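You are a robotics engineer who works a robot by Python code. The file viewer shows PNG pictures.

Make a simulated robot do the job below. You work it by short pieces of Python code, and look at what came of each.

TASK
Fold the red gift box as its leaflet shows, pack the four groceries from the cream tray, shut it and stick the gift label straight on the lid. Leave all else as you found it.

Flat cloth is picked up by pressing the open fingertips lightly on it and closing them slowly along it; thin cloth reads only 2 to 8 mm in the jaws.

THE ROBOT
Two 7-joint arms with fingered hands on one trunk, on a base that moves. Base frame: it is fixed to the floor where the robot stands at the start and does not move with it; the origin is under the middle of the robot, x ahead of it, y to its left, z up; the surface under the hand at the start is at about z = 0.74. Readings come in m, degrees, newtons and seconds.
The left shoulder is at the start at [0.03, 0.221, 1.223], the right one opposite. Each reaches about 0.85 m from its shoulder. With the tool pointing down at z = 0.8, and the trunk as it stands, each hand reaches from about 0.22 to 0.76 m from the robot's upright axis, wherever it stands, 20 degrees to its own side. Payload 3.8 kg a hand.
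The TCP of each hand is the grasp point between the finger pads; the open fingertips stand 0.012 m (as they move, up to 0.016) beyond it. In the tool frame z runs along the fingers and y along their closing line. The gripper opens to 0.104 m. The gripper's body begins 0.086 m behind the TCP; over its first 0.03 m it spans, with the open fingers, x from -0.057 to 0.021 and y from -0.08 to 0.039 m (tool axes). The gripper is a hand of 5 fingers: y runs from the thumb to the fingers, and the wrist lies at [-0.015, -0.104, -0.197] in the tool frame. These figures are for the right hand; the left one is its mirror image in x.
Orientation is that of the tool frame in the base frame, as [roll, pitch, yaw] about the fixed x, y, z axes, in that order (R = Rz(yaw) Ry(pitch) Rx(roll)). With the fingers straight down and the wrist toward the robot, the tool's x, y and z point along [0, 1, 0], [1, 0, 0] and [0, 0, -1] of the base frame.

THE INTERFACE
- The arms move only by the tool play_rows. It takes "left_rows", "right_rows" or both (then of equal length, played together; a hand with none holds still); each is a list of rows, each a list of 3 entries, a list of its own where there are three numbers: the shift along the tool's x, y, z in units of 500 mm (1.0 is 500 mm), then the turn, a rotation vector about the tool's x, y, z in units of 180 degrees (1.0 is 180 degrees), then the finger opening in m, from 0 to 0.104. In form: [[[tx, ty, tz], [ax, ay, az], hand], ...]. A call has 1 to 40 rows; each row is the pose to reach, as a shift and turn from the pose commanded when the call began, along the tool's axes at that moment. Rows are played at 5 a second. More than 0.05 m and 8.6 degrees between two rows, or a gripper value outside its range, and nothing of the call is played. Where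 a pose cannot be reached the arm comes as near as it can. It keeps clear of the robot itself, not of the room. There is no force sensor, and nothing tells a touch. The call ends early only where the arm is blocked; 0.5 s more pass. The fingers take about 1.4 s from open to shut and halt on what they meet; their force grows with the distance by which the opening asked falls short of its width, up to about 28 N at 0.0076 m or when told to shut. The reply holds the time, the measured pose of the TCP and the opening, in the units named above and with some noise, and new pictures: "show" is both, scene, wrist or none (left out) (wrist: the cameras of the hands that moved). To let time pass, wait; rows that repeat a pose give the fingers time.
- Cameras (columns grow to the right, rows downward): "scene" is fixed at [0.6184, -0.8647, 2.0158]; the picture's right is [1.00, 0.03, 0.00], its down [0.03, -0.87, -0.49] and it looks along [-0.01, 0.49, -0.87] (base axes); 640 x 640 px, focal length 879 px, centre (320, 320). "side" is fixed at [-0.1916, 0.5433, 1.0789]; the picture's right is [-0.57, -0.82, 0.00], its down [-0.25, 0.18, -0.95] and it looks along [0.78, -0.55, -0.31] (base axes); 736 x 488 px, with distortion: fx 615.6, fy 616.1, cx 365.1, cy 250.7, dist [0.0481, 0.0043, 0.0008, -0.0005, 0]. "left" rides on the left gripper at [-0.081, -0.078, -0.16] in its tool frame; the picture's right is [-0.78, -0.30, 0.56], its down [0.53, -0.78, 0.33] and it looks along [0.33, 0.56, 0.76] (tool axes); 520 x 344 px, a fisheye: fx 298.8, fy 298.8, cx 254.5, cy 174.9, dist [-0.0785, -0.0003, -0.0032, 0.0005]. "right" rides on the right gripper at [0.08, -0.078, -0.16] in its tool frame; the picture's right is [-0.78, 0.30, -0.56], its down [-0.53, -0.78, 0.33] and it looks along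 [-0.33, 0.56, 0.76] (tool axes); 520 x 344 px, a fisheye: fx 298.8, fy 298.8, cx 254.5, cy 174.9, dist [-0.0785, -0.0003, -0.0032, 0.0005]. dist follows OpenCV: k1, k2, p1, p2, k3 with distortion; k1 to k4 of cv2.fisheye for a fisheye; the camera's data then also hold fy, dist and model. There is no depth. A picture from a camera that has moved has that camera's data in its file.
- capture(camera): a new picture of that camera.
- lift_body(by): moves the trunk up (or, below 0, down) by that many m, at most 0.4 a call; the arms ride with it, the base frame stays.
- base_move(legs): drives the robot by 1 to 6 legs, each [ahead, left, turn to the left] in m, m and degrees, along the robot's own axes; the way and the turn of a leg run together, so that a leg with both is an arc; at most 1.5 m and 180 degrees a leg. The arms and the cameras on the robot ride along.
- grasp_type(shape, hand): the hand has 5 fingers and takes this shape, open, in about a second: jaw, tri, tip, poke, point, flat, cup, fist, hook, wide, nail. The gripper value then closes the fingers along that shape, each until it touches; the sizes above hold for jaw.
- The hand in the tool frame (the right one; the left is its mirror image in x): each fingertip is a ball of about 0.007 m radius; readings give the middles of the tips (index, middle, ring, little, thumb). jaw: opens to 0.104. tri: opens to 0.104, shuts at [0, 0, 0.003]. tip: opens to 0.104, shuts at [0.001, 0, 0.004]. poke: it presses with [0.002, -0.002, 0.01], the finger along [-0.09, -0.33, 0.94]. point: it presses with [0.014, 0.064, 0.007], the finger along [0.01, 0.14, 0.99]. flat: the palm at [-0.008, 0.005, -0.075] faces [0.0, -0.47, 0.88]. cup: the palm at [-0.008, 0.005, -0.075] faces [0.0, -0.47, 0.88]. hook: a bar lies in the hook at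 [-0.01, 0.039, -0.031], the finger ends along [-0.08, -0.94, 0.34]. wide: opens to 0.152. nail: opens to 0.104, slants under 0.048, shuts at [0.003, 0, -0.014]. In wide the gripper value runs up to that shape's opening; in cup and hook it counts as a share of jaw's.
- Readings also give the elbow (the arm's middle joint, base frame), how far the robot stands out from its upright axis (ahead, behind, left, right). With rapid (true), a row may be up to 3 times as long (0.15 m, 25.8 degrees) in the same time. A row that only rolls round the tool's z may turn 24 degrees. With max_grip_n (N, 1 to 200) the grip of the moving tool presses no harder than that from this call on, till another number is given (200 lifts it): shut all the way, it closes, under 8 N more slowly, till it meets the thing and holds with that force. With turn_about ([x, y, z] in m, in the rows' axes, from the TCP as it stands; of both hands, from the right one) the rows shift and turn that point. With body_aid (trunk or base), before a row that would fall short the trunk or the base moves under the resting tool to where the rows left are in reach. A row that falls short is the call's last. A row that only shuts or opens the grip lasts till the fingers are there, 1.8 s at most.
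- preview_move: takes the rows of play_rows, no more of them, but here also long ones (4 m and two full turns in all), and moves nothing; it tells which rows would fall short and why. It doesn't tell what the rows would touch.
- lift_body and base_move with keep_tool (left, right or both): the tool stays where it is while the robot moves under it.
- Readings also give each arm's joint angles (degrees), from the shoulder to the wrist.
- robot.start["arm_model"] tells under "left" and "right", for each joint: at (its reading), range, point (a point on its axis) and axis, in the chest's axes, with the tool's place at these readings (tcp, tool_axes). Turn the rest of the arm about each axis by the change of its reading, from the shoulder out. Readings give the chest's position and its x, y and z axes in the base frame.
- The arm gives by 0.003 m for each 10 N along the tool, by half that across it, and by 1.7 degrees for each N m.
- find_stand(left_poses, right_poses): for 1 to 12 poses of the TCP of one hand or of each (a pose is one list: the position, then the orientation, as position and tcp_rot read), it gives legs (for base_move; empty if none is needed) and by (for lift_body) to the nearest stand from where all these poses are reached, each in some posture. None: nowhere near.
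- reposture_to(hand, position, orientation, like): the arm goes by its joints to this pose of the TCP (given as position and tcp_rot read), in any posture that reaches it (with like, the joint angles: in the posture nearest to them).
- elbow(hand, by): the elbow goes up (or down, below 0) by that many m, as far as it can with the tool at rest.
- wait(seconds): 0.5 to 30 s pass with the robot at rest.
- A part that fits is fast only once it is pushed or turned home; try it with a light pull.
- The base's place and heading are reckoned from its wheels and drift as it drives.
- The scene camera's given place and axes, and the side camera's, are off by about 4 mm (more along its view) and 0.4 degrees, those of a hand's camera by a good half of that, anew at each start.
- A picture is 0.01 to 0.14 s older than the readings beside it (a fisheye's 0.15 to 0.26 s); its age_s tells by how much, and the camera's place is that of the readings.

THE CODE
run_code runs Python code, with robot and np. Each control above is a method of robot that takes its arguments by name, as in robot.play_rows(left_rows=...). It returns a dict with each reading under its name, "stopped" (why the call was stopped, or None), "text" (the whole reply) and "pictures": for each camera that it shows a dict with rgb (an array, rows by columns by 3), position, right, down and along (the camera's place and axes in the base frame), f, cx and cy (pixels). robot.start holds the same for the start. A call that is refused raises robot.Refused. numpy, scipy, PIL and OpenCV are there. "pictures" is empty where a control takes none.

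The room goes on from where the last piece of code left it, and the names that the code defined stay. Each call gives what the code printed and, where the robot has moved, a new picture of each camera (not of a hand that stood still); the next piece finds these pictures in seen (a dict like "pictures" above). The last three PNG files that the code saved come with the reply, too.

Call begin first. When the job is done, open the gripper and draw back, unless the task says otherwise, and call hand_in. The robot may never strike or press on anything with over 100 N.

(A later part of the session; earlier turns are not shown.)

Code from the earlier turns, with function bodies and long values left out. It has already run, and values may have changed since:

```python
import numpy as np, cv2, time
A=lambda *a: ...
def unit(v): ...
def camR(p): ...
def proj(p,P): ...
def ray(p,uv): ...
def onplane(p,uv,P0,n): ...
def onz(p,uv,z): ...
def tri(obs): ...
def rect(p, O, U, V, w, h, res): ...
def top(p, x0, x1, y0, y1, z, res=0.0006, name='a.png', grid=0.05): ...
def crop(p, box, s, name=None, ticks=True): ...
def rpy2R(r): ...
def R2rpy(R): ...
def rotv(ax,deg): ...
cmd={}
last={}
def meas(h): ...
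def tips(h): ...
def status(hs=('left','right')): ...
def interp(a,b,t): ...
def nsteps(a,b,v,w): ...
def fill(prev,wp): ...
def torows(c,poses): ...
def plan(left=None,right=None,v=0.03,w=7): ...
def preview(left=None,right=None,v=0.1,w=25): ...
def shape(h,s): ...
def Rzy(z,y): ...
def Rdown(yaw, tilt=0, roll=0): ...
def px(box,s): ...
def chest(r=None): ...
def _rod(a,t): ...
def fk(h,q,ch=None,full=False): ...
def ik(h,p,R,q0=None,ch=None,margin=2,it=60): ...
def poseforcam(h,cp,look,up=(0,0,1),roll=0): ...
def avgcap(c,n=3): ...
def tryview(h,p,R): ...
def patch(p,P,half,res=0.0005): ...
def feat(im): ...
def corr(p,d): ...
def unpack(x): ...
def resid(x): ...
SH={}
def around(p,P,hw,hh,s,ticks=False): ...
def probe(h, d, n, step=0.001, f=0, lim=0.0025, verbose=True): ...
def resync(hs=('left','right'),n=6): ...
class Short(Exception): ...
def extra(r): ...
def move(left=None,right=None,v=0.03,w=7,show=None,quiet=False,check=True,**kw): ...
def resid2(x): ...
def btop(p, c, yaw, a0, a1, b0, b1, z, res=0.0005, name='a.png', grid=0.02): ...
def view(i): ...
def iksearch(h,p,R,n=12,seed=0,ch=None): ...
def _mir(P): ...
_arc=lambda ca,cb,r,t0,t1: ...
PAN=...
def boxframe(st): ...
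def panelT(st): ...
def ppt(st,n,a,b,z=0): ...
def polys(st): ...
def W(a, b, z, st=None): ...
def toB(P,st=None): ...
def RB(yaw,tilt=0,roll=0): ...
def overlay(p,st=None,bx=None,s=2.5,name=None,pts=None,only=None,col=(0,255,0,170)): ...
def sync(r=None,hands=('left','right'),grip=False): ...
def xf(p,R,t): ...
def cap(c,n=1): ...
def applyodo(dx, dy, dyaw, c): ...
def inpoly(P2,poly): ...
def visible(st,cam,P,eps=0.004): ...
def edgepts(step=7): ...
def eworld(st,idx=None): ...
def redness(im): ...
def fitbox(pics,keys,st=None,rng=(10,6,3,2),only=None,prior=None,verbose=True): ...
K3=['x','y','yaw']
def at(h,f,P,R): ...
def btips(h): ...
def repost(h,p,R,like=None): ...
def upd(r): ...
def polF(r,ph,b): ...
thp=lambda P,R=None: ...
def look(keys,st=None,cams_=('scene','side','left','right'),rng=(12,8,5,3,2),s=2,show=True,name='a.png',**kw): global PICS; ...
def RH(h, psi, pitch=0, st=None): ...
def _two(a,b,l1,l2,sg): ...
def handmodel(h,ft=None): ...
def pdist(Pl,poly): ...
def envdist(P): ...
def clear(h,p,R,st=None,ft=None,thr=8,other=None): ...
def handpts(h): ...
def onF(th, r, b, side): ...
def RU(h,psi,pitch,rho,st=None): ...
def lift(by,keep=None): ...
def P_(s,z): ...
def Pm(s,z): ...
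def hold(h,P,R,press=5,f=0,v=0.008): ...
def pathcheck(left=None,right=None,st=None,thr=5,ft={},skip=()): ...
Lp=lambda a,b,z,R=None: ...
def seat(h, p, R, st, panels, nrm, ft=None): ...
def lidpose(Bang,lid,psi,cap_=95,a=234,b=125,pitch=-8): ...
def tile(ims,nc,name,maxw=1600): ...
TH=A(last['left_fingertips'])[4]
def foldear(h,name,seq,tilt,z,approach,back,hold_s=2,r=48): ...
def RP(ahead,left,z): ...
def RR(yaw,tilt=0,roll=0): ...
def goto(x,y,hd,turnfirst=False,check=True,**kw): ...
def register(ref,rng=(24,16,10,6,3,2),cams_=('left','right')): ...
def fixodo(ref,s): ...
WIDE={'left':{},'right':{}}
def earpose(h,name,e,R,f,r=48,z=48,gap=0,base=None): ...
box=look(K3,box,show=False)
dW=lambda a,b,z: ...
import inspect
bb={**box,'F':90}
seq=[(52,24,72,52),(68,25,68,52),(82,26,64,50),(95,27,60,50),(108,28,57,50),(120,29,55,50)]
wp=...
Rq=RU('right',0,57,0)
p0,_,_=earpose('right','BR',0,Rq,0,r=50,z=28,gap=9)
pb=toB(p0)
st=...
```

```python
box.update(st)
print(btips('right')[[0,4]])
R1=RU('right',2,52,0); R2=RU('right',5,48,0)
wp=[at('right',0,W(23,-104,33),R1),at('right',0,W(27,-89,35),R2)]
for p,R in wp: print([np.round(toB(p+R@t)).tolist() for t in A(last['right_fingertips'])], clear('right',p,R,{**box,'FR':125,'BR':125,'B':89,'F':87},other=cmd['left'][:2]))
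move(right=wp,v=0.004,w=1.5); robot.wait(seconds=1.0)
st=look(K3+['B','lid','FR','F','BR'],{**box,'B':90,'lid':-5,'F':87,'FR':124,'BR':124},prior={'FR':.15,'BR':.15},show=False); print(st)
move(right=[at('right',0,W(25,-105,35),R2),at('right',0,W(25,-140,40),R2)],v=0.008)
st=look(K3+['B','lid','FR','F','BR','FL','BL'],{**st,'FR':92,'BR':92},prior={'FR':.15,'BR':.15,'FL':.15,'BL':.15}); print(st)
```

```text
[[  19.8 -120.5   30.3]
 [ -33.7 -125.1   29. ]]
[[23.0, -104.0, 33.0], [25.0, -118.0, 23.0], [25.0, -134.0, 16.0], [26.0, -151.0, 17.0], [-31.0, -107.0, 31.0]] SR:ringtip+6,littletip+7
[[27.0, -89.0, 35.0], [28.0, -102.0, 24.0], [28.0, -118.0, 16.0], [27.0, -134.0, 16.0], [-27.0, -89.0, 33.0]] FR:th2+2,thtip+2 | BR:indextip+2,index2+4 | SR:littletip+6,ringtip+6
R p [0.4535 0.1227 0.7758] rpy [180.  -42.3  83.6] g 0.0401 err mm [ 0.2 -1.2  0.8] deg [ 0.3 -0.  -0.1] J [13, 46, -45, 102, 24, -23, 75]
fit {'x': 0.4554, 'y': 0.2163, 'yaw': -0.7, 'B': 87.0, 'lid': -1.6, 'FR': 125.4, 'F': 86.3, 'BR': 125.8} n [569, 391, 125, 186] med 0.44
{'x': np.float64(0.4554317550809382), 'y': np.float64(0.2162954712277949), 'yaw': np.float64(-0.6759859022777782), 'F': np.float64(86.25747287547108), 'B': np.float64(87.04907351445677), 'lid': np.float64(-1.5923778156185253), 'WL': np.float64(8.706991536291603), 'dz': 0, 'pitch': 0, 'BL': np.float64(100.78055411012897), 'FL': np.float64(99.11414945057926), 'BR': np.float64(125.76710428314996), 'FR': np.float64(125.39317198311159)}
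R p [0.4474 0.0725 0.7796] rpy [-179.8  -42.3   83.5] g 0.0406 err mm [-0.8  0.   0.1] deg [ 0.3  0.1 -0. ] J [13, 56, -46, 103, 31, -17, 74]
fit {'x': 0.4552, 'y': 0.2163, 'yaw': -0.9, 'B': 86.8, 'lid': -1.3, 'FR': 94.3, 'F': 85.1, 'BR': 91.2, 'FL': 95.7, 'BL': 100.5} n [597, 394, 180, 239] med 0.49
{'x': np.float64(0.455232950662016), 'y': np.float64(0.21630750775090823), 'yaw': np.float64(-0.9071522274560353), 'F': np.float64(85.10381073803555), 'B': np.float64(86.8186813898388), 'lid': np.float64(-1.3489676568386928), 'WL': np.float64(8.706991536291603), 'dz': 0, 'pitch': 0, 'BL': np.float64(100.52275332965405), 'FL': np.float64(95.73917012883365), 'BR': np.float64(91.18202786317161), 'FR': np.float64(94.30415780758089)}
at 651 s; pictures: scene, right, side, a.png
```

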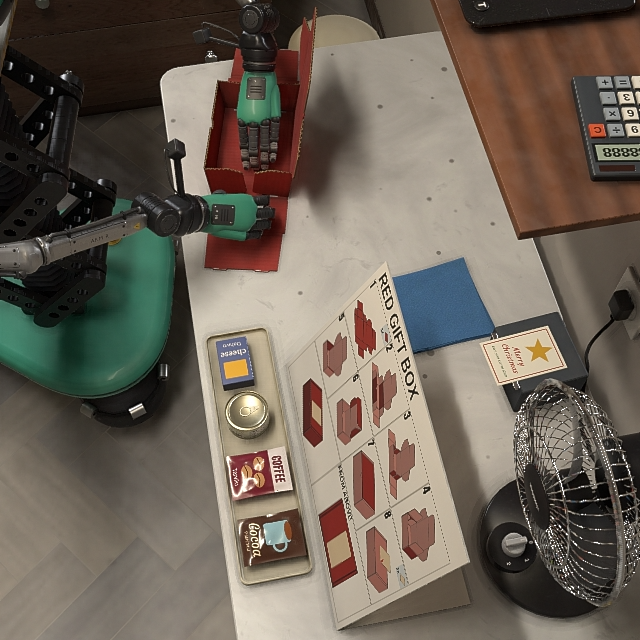

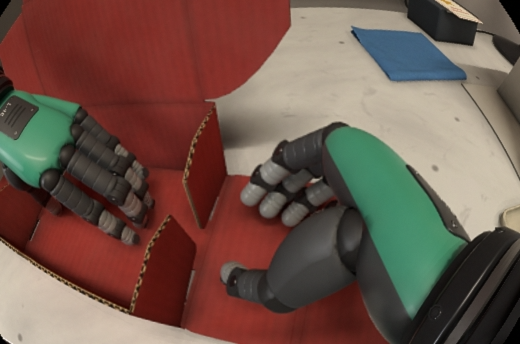

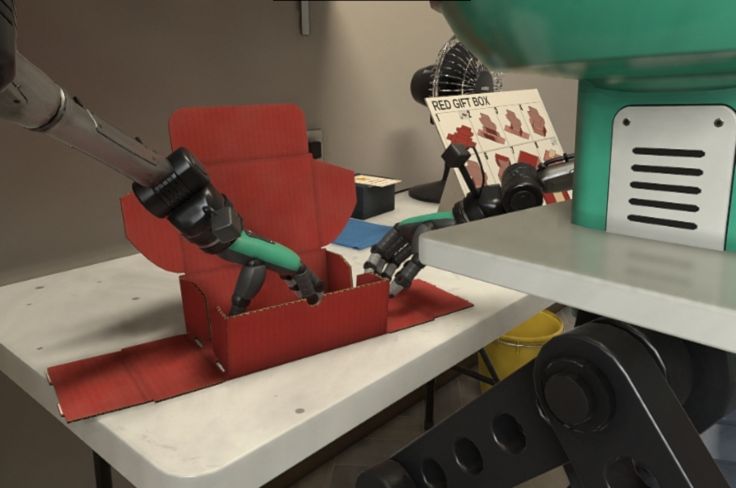

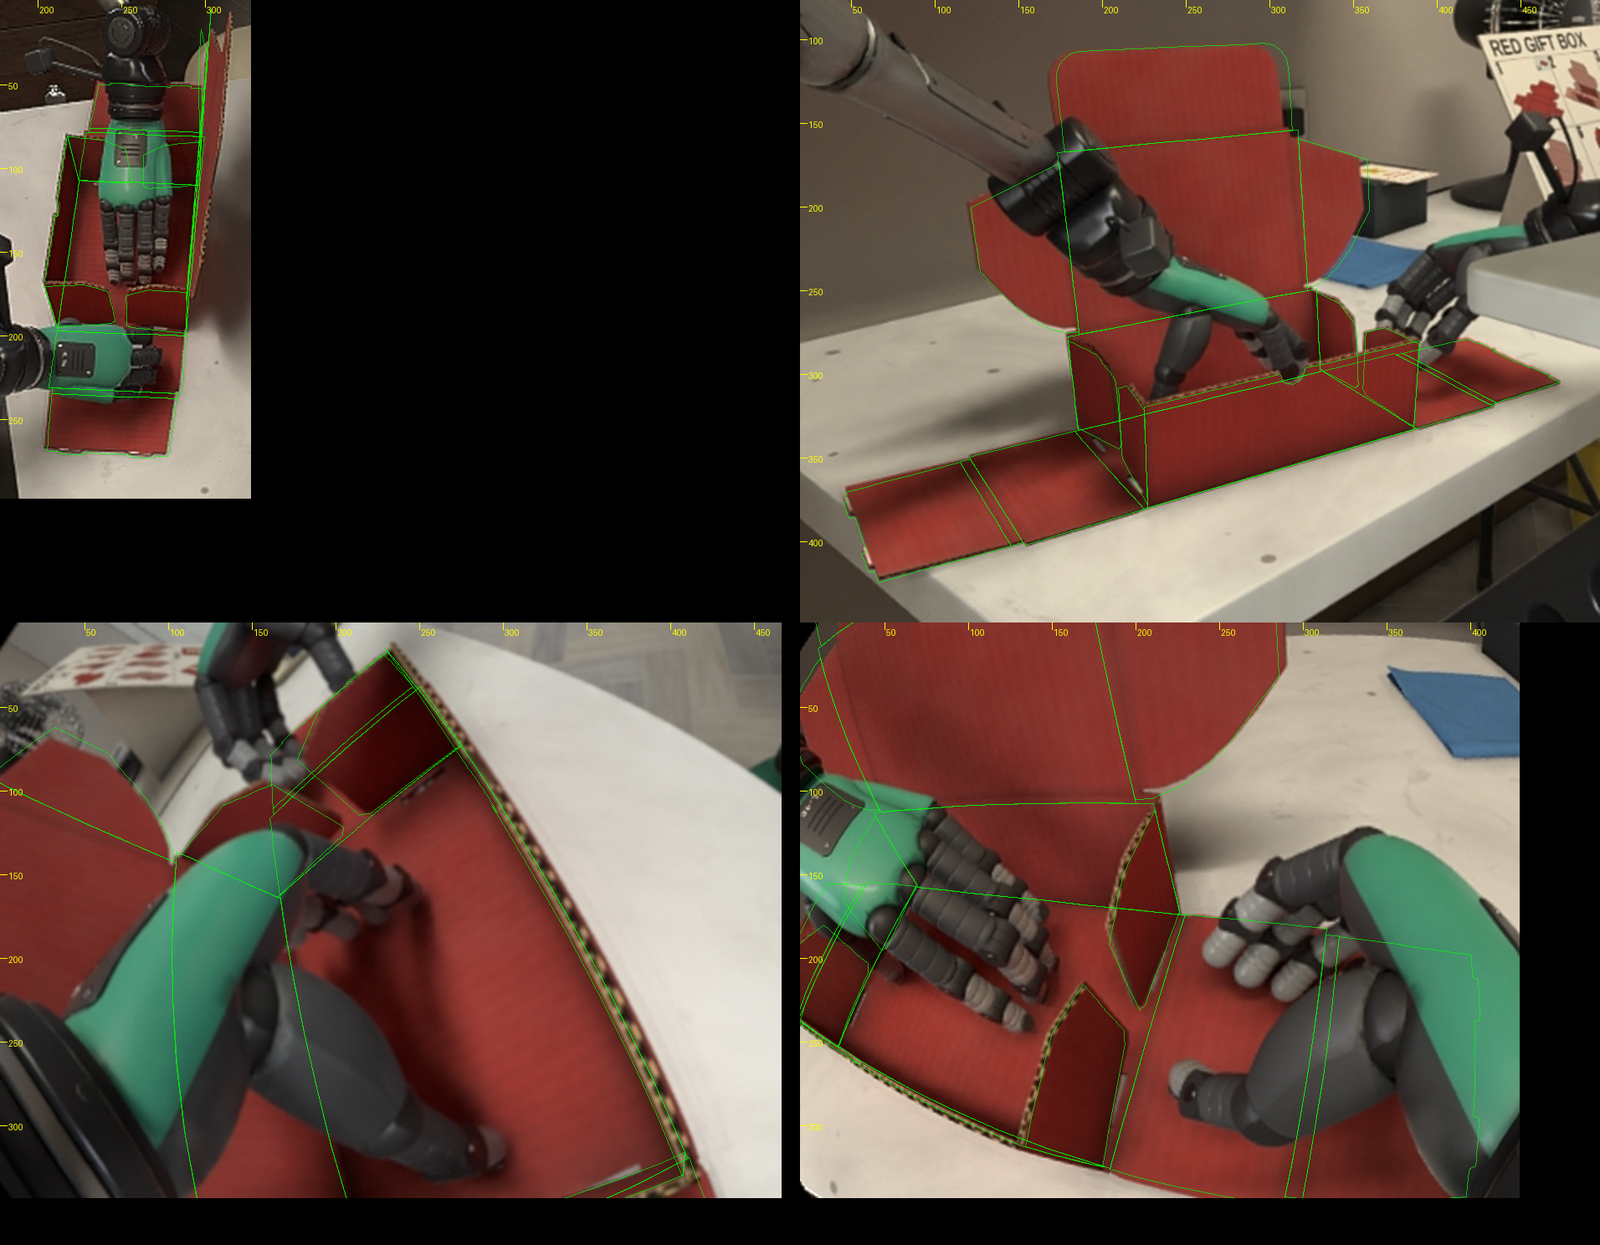

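```python
s2=fitbox(PICS,K3+['B','lid','F'],{**st,'B':84,'lid':-5},rng=(12,8,5,3,2)); box.update(s2); print(box)
import glob,os
print(os.getcwd(), glob.glob('*'))
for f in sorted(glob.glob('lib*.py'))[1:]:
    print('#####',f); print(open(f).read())
```

```text
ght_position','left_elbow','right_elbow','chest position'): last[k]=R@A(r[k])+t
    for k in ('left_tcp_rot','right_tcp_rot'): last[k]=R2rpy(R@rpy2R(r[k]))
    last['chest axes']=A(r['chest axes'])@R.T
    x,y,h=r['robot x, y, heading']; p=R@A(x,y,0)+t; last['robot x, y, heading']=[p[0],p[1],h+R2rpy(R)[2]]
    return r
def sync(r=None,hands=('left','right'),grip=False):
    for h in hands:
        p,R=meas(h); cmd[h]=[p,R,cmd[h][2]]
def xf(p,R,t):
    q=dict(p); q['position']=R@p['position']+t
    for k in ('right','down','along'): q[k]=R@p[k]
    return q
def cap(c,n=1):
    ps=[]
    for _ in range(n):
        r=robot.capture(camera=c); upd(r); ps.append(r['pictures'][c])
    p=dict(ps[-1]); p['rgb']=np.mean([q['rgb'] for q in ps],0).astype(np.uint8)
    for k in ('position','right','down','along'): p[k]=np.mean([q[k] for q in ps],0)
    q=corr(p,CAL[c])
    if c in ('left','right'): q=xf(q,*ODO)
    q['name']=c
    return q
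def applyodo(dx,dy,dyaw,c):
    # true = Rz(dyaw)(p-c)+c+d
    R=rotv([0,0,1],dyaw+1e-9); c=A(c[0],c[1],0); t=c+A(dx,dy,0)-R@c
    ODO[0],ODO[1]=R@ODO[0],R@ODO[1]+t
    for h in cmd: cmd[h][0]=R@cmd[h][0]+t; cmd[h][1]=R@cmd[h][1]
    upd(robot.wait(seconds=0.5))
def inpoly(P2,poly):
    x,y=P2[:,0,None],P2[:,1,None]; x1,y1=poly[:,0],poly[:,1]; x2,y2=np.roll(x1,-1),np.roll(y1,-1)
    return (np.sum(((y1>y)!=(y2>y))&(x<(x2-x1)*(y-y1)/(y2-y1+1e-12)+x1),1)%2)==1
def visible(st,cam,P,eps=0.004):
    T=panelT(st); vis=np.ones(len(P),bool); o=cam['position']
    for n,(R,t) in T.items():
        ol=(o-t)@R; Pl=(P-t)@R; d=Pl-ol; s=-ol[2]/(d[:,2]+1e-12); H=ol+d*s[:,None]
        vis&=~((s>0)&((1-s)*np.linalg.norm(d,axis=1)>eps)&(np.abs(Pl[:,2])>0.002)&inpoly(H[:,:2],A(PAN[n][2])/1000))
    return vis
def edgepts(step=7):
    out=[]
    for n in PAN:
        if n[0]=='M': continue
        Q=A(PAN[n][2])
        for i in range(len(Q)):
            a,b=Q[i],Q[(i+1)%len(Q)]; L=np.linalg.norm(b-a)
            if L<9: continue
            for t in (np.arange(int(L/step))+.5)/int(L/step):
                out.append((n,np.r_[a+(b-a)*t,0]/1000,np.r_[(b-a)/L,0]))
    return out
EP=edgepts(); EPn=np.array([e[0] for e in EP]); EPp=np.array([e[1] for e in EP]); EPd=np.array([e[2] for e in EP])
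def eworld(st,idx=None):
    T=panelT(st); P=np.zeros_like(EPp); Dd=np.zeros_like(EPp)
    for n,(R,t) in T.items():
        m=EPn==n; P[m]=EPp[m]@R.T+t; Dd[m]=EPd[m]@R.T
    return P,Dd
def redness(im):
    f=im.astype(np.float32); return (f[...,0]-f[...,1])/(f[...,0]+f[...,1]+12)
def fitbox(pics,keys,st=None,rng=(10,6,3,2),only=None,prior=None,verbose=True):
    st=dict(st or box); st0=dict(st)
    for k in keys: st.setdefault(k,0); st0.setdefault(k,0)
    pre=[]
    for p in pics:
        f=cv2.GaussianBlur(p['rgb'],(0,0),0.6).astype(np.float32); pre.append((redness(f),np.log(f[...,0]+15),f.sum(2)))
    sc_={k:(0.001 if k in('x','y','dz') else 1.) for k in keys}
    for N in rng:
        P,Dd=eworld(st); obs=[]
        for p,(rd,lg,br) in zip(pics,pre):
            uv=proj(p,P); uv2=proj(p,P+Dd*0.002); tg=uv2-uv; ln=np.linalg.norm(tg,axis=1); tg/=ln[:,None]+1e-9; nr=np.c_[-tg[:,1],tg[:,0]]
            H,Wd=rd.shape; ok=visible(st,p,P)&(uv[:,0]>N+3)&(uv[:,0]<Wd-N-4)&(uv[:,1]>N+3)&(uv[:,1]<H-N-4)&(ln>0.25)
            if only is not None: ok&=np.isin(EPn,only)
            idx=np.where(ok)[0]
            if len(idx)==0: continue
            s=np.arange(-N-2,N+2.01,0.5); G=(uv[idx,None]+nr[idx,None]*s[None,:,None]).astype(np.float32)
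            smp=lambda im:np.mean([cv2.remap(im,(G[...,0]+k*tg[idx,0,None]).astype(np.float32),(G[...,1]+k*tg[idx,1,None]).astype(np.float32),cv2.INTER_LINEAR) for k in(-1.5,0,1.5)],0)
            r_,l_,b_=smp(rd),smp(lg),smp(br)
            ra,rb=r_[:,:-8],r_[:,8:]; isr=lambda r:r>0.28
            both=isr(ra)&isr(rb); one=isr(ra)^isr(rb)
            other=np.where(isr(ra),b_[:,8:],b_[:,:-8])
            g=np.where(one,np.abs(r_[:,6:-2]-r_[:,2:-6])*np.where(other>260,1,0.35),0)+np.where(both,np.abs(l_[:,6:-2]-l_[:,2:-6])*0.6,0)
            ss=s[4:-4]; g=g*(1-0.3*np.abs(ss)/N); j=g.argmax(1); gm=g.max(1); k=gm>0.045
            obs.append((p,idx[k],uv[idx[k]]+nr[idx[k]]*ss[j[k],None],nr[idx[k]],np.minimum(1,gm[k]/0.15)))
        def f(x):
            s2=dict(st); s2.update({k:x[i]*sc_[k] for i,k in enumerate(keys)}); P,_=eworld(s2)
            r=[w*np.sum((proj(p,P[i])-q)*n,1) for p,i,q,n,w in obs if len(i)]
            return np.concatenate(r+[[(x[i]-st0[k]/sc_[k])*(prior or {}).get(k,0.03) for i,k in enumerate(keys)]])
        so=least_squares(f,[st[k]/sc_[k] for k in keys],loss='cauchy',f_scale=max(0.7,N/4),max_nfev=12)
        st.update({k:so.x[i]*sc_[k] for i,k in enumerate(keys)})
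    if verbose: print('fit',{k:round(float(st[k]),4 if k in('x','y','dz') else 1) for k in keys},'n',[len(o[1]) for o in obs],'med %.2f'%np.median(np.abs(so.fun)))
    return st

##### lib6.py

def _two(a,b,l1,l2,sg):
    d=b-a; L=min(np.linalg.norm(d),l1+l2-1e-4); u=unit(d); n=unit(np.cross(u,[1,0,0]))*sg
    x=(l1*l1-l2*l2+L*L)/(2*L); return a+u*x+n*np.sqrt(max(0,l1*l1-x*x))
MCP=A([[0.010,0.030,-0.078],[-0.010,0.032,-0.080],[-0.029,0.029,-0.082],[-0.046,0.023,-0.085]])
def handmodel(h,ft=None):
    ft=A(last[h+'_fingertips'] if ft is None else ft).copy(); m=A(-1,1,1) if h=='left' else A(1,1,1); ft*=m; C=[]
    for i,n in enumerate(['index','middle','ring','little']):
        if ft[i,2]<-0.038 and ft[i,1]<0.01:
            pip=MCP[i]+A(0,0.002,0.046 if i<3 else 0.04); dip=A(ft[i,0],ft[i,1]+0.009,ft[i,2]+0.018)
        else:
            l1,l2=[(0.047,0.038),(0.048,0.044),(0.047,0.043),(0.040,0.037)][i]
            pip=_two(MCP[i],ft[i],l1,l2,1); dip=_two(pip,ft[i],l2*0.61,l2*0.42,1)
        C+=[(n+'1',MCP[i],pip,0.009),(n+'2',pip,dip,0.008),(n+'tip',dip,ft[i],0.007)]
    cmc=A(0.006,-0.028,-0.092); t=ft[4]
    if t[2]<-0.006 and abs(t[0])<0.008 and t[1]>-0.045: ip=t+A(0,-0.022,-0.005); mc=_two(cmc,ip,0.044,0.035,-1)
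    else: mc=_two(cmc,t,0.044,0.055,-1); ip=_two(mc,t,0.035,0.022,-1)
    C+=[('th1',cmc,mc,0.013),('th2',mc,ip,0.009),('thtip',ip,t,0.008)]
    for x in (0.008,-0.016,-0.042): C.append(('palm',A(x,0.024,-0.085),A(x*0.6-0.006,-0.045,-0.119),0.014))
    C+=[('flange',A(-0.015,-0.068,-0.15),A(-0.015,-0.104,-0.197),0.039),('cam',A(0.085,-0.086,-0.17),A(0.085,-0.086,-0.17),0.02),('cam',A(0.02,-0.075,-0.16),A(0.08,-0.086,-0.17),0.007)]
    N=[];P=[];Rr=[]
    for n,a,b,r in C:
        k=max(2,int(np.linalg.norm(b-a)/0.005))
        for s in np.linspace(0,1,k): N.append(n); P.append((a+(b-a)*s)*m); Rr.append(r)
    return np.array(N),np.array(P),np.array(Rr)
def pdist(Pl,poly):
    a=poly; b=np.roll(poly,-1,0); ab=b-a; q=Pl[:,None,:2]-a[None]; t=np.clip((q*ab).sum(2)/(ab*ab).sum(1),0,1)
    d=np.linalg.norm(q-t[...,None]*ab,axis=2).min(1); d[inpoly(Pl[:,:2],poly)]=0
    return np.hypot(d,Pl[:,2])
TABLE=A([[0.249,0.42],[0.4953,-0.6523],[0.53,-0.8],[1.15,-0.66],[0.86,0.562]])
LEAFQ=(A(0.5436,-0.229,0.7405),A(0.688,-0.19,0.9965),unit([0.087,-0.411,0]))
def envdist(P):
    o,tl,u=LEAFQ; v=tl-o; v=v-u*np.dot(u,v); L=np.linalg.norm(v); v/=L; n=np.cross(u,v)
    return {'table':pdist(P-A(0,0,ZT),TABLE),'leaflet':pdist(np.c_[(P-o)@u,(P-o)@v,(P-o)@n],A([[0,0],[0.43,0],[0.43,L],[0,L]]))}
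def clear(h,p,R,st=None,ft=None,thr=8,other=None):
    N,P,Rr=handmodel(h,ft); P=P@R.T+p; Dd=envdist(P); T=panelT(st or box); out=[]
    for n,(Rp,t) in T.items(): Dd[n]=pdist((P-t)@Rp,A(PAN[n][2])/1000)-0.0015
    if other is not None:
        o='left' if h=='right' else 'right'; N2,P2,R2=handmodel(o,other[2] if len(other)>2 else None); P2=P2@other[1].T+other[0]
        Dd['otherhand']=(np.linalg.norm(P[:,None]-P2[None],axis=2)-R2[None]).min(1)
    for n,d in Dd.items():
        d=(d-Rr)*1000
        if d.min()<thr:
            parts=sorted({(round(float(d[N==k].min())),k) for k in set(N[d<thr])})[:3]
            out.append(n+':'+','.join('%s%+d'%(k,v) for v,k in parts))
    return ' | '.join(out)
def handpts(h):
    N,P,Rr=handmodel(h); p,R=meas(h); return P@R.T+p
at 651 s; pictures: none, as the robot has not moved
```

```python
print({k:round(float(v),4) for k,v in box.items()})
for n in ('base','F','FL','BL','SL','ML','IL','lid','WL','T'): print(n,PAN[n])
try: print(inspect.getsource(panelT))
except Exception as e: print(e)
for nm in ('NAIL','SH','WIDE'):
    v=globals()[nm]
    print(nm,type(v))
    if isinstance(v,dict):
        for k in v:
            if isinstance(v[k],dict):
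                for g in v[k]: print(' ',k,g,np.round(A(v[k][g])*1000).astype(int).tolist())
            else: print(' ',k,np.round(A(v[k])*1000).astype(int).tolist())
    else: print(np.round(A(v)*1000).tolist())
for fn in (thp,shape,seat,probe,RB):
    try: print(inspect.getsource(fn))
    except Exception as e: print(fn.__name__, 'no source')
print(TH)
```

```text
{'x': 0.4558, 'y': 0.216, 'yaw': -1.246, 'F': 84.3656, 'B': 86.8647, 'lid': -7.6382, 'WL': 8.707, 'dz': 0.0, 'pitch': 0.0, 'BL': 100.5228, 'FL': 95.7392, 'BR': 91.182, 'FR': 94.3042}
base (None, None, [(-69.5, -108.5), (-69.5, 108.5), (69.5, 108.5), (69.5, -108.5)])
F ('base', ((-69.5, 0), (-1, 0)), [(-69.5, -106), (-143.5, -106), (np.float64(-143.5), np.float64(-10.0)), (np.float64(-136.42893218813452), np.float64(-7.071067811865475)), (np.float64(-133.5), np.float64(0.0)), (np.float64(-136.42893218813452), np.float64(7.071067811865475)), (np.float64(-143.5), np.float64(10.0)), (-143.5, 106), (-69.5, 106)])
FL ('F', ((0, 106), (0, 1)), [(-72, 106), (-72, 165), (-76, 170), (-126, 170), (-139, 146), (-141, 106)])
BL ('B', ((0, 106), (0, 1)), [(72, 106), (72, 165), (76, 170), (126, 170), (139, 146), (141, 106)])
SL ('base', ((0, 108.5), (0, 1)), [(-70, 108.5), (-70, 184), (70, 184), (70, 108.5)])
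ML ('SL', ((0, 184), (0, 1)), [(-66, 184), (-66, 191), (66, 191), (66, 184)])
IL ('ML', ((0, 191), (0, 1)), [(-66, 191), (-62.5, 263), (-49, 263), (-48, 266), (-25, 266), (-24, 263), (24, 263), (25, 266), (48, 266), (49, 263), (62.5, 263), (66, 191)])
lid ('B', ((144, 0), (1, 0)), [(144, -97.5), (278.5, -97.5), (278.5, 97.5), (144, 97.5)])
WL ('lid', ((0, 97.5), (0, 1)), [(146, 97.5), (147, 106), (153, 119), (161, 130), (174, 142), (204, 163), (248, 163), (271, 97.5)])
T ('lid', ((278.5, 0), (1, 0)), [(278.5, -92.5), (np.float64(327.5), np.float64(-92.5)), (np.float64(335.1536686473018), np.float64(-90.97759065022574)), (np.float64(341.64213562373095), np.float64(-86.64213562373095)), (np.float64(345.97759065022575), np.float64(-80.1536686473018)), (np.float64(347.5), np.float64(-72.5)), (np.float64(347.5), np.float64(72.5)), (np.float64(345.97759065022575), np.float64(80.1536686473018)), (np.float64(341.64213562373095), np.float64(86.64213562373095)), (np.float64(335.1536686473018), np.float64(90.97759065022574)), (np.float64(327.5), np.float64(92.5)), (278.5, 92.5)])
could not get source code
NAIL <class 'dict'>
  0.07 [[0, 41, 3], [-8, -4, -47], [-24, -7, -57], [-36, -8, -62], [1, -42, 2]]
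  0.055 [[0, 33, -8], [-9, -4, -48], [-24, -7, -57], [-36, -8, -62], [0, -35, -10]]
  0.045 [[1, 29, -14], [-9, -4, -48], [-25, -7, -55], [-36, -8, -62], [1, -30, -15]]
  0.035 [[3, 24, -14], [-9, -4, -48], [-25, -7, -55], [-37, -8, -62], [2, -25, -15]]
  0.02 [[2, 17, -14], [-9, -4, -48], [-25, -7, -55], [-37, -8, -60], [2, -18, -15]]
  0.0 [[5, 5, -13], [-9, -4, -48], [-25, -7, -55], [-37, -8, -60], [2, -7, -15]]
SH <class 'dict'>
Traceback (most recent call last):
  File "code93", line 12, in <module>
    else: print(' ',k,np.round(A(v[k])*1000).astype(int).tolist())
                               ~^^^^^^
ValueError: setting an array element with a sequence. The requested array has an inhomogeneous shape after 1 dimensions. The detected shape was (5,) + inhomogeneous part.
at 651 s; pictures: none, as the robot has not moved
```

```python
for k in SH: print(k,[np.round(A(x)*1000).astype(int).tolist() if np.ndim(x)>0 else x for x in SH[k]])
for h in WIDE:
    for g in WIDE[h]: print(h,g,np.round(A(WIDE[h][g])*1000).astype(int).tolist())
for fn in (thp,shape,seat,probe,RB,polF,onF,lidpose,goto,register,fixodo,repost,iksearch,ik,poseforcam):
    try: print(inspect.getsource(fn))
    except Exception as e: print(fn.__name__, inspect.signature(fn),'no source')
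print(TH)
```

```text
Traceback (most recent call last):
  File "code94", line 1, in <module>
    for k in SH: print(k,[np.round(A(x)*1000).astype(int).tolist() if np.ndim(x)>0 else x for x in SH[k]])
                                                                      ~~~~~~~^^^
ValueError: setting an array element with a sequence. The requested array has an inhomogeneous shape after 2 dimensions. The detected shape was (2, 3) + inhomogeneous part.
at 651 s; pictures: none, as the robot has not moved
```

```python
print(str(SH)[:1500])
for h in WIDE:
    for g in WIDE[h]: print(h,g,np.round(A(WIDE[h][g])*1000).astype(int).tolist())
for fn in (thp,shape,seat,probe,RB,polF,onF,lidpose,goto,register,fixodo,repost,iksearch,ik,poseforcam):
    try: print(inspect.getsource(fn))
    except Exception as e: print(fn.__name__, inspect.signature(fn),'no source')
print(TH)
```

```text
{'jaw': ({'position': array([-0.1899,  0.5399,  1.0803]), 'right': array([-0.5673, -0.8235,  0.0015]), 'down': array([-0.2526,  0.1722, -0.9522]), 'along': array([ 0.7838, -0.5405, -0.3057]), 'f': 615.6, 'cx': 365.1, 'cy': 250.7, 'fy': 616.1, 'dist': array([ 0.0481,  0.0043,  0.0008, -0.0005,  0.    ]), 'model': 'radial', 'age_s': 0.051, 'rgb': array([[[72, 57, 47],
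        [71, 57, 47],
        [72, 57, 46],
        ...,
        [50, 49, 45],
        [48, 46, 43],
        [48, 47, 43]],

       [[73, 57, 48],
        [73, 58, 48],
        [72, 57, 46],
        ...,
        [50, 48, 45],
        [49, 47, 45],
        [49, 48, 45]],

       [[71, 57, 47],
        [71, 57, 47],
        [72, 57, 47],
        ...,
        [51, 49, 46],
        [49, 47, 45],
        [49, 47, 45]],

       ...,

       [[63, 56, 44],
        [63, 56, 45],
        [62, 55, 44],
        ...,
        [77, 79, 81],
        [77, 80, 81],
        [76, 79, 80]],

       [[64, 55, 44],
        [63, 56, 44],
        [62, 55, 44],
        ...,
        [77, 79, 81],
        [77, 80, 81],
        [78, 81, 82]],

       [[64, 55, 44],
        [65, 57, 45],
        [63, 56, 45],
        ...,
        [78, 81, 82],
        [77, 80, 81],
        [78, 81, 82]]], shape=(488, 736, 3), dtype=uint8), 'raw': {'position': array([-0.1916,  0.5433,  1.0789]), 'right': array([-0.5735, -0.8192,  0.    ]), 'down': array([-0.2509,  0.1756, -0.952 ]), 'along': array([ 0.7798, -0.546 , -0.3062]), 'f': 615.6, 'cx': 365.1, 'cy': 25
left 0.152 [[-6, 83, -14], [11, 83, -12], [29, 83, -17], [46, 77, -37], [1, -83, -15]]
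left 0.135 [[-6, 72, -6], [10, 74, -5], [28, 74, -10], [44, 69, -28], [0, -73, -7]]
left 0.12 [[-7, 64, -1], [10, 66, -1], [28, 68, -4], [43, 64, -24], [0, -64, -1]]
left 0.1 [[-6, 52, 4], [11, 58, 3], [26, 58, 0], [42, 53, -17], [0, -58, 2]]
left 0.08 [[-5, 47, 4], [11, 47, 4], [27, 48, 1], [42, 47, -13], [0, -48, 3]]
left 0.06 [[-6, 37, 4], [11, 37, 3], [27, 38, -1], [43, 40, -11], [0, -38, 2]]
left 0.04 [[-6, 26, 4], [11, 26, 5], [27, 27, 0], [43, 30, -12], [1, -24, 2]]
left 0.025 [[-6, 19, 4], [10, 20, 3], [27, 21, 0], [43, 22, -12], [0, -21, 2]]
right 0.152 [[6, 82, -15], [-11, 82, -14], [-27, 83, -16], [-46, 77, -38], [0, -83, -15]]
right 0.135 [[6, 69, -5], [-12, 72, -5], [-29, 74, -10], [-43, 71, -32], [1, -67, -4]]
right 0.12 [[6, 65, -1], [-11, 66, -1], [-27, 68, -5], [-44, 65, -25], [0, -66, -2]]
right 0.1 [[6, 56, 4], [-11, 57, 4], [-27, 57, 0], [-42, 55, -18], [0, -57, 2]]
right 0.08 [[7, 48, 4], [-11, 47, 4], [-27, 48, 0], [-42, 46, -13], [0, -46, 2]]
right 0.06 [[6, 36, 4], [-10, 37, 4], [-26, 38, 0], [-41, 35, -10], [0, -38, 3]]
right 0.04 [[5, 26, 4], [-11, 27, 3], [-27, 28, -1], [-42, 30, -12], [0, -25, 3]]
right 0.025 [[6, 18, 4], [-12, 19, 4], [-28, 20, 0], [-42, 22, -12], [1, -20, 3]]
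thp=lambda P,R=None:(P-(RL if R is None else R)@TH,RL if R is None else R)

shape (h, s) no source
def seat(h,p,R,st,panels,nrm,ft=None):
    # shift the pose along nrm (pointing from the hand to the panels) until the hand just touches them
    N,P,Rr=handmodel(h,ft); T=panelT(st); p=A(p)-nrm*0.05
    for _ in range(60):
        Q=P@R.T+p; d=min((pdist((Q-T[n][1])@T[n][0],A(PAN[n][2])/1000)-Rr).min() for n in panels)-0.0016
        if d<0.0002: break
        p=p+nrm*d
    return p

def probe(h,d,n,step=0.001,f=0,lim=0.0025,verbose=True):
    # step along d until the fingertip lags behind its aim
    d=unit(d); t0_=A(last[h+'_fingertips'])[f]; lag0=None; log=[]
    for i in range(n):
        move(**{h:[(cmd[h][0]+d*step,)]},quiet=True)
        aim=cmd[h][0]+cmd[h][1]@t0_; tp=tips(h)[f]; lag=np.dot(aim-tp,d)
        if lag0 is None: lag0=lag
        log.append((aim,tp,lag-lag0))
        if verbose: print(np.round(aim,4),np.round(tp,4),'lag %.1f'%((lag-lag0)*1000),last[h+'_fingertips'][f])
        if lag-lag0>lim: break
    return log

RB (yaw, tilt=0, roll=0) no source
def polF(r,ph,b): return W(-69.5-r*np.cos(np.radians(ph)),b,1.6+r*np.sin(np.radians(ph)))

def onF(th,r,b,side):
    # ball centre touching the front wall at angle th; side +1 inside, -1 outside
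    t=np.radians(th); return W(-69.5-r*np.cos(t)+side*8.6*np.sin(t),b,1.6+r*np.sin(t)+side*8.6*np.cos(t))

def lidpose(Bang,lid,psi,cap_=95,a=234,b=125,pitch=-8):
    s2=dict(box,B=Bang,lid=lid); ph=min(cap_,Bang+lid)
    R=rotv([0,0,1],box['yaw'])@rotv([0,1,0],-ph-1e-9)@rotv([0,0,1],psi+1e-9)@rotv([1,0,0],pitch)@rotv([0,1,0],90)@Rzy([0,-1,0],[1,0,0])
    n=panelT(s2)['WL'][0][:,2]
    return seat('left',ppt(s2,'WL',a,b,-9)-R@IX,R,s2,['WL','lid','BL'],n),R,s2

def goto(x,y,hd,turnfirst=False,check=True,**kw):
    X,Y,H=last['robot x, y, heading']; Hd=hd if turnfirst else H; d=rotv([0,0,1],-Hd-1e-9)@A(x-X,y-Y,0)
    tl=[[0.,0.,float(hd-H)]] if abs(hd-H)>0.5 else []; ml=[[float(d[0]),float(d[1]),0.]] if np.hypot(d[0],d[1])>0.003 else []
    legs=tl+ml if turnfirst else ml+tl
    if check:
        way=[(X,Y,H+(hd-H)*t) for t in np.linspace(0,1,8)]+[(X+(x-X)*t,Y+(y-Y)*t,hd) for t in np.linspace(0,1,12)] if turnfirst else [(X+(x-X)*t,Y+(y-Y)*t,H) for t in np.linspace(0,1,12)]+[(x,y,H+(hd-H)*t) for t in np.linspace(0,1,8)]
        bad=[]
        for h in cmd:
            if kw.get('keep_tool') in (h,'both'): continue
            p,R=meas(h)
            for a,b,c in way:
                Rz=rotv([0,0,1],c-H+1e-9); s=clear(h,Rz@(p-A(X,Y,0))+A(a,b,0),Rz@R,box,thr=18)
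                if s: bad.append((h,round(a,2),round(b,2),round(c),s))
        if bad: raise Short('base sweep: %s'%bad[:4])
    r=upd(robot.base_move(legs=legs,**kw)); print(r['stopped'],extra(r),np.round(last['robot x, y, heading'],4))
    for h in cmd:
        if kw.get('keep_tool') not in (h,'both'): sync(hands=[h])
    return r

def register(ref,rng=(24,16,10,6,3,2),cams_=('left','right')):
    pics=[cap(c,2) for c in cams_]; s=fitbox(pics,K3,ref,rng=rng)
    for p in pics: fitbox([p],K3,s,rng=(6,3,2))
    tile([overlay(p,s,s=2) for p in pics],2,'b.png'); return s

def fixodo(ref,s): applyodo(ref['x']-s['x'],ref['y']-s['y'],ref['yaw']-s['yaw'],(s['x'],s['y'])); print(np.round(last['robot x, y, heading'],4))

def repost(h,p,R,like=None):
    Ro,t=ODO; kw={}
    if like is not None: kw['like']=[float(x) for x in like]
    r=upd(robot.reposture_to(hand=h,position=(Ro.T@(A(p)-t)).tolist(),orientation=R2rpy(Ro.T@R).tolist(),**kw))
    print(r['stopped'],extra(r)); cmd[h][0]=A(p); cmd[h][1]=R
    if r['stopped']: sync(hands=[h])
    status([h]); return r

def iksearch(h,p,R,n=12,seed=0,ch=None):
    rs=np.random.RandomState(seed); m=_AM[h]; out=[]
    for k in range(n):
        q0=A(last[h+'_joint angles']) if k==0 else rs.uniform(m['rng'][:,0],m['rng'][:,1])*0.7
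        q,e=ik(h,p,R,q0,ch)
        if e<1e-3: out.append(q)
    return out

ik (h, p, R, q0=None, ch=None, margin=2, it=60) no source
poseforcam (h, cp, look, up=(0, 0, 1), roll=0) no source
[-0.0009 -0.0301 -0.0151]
at 651 s; pictures: none, as the robot has not moved
```

```python
Rw=[(W(-10,-190,60),cmd['right'][1]),(W(-40,-215,110),RB(45,20))]
pathcheck(right=Rw); move(right=Rw)
move(left=[(cmd['left'][0]+A(0,0,0.0035),)],v=0.003)
t0=tips('left').copy()
move(left=[(cmd['left'][0]+A(-0.02,0.004,0),)],v=0.004)
print(np.round((tips('left')-t0)*1000,1))
g=dict(box); g['x']-=0.018; g['y']+=0.003
st=look(K3+['B','lid','F'],g,rng=(20,12,8,5,3,2)); print(st)
```

```text
check right {}
R p [ 0.4112 -0.0004  0.8506] rpy [159.7  -0.1 133.7] g 0.0405 err mm [ 0.1 -2.4  0.1] deg [ 0.3 -0.1 -0. ] J [54, 83, -90, 118, 34, -1, 31]
L p [0.4484 0.2336 0.7541] rpy [178.8  -0.3  -2. ] g 0.0951 err mm [ 0.4 -0.8  4.1] deg [-0.6 -0.3 -0.2] J [70, 25, -103, 70, 117, -40, -70]
L p [0.4302 0.2372 0.7527] rpy [179.   -0.3  -1.7] g 0.0956 err mm [ 2.2 -1.1  2.7] deg [-0.4 -0.3  0.1] J [72, 28, -106, 77, 116, -36, -67]
[[-18.    3.6  -1.6]
 [-18.    6.   -0.8]
 [-17.9   3.8  -1.6]
 [-18.    3.8  -1.6]
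 [-18.2   6.1  -0.3]]
fit {'x': 0.453, 'y': 0.2192, 'yaw': -1.2, 'B': 84.1, 'lid': 1.8, 'F': 77.2} n [419, 405, 208, 302] med 0.50
{'x': np.float64(0.45304738500349034), 'y': np.float64(0.2192019679569284), 'yaw': np.float64(-1.2216970681443557), 'F': np.float64(77.19474808093845), 'B': np.float64(84.07287810944656), 'lid': np.float64(1.8028572546102244), 'WL': np.float64(8.706991536291603), 'dz': 0, 'pitch': 0, 'BL': np.float64(100.52275332965405), 'FL': np.float64(95.73917012883365), 'BR': np.float64(91.18202786317161), 'FR': np.float64(94.30415780758089)}
at 659 s; pictures: scene, right, left, side, a.png
```

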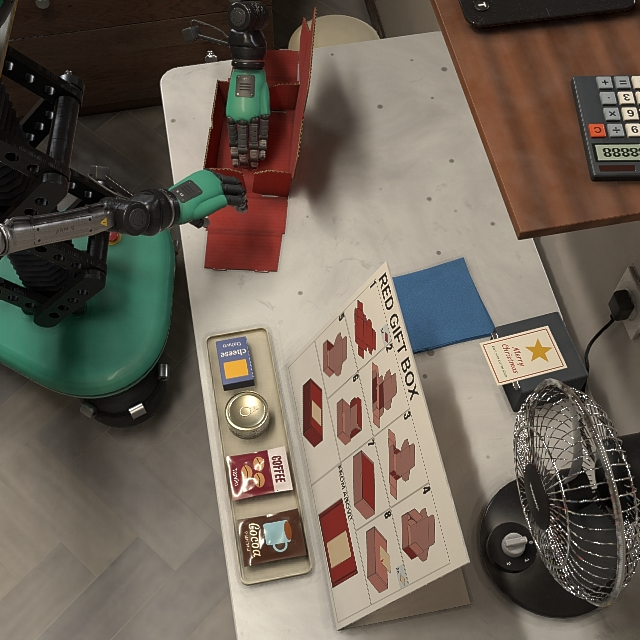

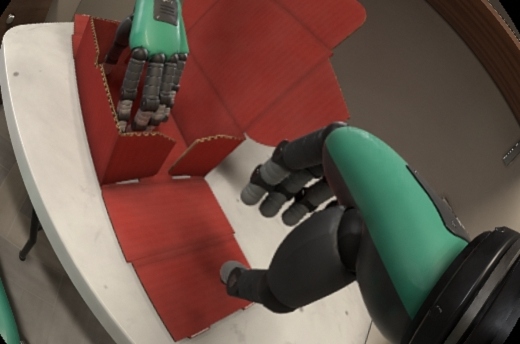

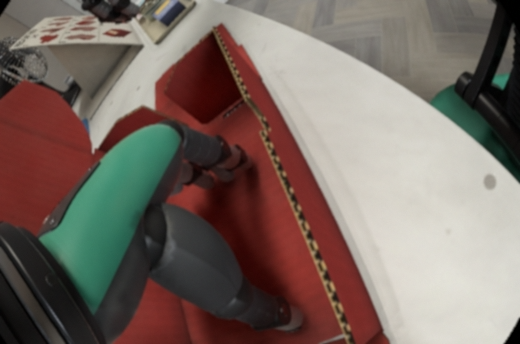

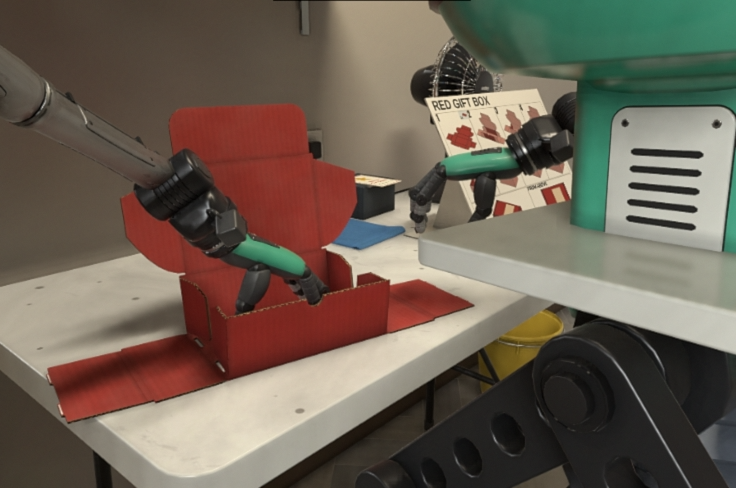

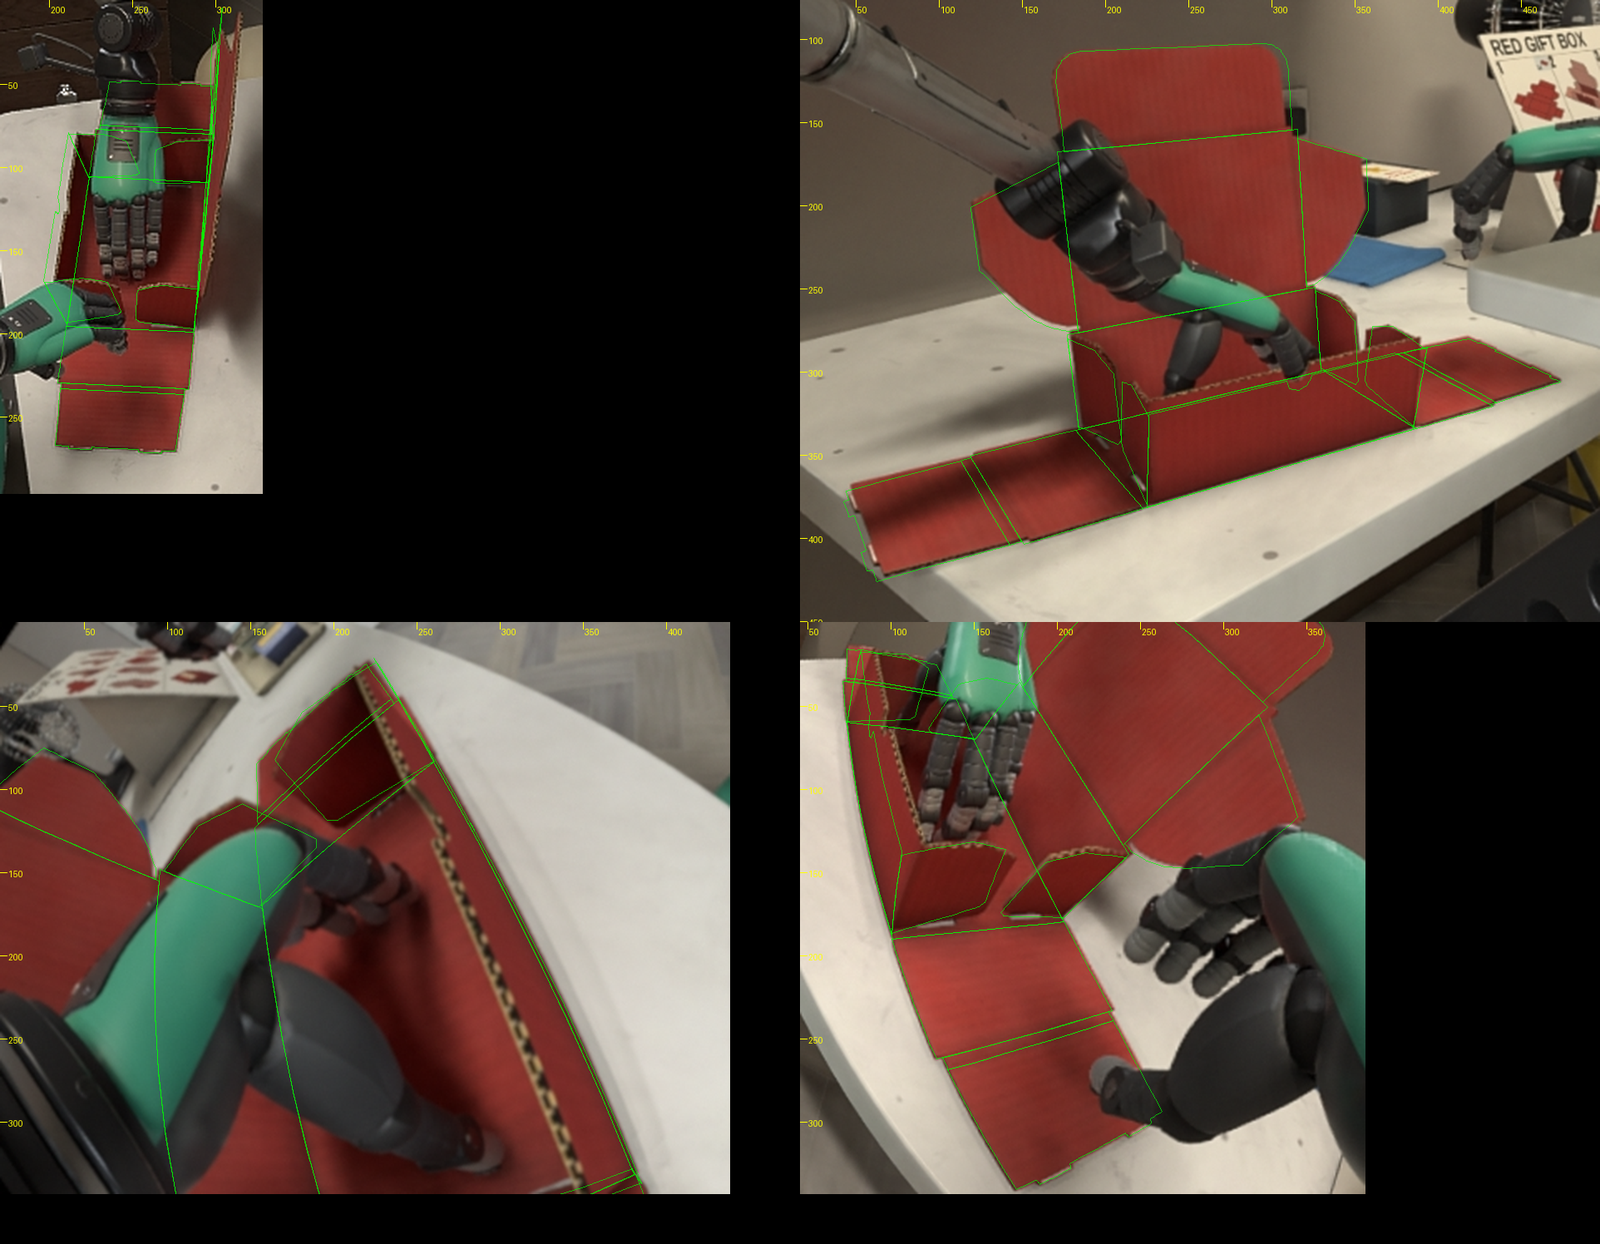

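```python
st=look(K3+['B','lid','F'],{**box,'lid':-6},rng=(8,5,3,2),show=False); box.update(st)
move(left=[(cmd['left'][0]+A(0,0,0.008),)],v=0.004)
ft=A(last['left_fingertips'])
for yw,ro in ((-90,6),(-90,-6),(-93,6),(-87,6),(-93,-6),(-87,-6)):
    R=RB(yw,0,ro); p=W(-61,-45,15)-R@ft[0]
    print(yw,ro,[np.round(toB(p+R@t)).tolist() for t in ft],clear('left',p,R,thr=5))
```

```text
fit {'x': 0.453, 'y': 0.2186, 'yaw': -1.3, 'B': 84.3, 'lid': -5.1, 'F': 86.8} n [490, 402, 225, 361] med 0.52
L p [0.4274 0.2383 0.7567] rpy [179.5   0.   -2. ] g 0.0958 err mm [-0.6  0.  -1.3] deg [ 0.1 -0.  -0.2] J [73, 28, -107, 78, 115, -36, -66]
-90 6 [[-61.0, -45.0, 15.0], [-44.0, -47.0, 15.0], [-28.0, -48.0, 20.0], [-14.0, -45.0, 42.0], [-55.0, 71.0, 18.0]] base:indextip+5,middletip+5 | F:index1-7,th1-6,index2-4
-90 -6 [[-61.0, -45.0, 15.0], [-44.0, -47.0, 11.0], [-27.0, -48.0, 13.0], [-10.0, -45.0, 32.0], [-55.0, 71.0, 16.0]] table:middletip+4 | base:middletip+1,ringtip+3,indextip+5 | F:indextip+1,index2+2,index1+3
-93 6 [[-61.0, -45.0, 15.0], [-44.0, -48.0, 15.0], [-28.0, -50.0, 20.0], [-14.0, -47.0, 42.0], [-49.0, 71.0, 18.0]] base:indextip+5,middletip+5 | F:index1-6,index2-3,indextip-1
-87 6 [[-61.0, -45.0, 15.0], [-44.0, -46.0, 15.0], [-28.0, -46.0, 20.0], [-14.0, -42.0, 42.0], [-61.0, 71.0, 18.0]] base:indextip+5,middletip+5 | F:th1-11,index1-8,th2-7
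-93 -6 [[-61.0, -45.0, 15.0], [-44.0, -48.0, 11.0], [-28.0, -50.0, 13.0], [-10.0, -48.0, 32.0], [-49.0, 71.0, 16.0]] table:middletip+4 | base:middletip+1,ringtip+3,indextip+5 | F:indextip+1,index2+2,index1+4
-87 -6 [[-61.0, -45.0, 15.0], [-44.0, -46.0, 11.0], [-27.0, -46.0, 13.0], [-10.0, -42.0, 32.0], [-61.0, 71.0, 16.0]] table:middletip+4 | base:middletip+1,ringtip+3,indextip+5 | F:thtip+0,indextip+1,th1+1
at 664 s; pictures: scene, left, side
```

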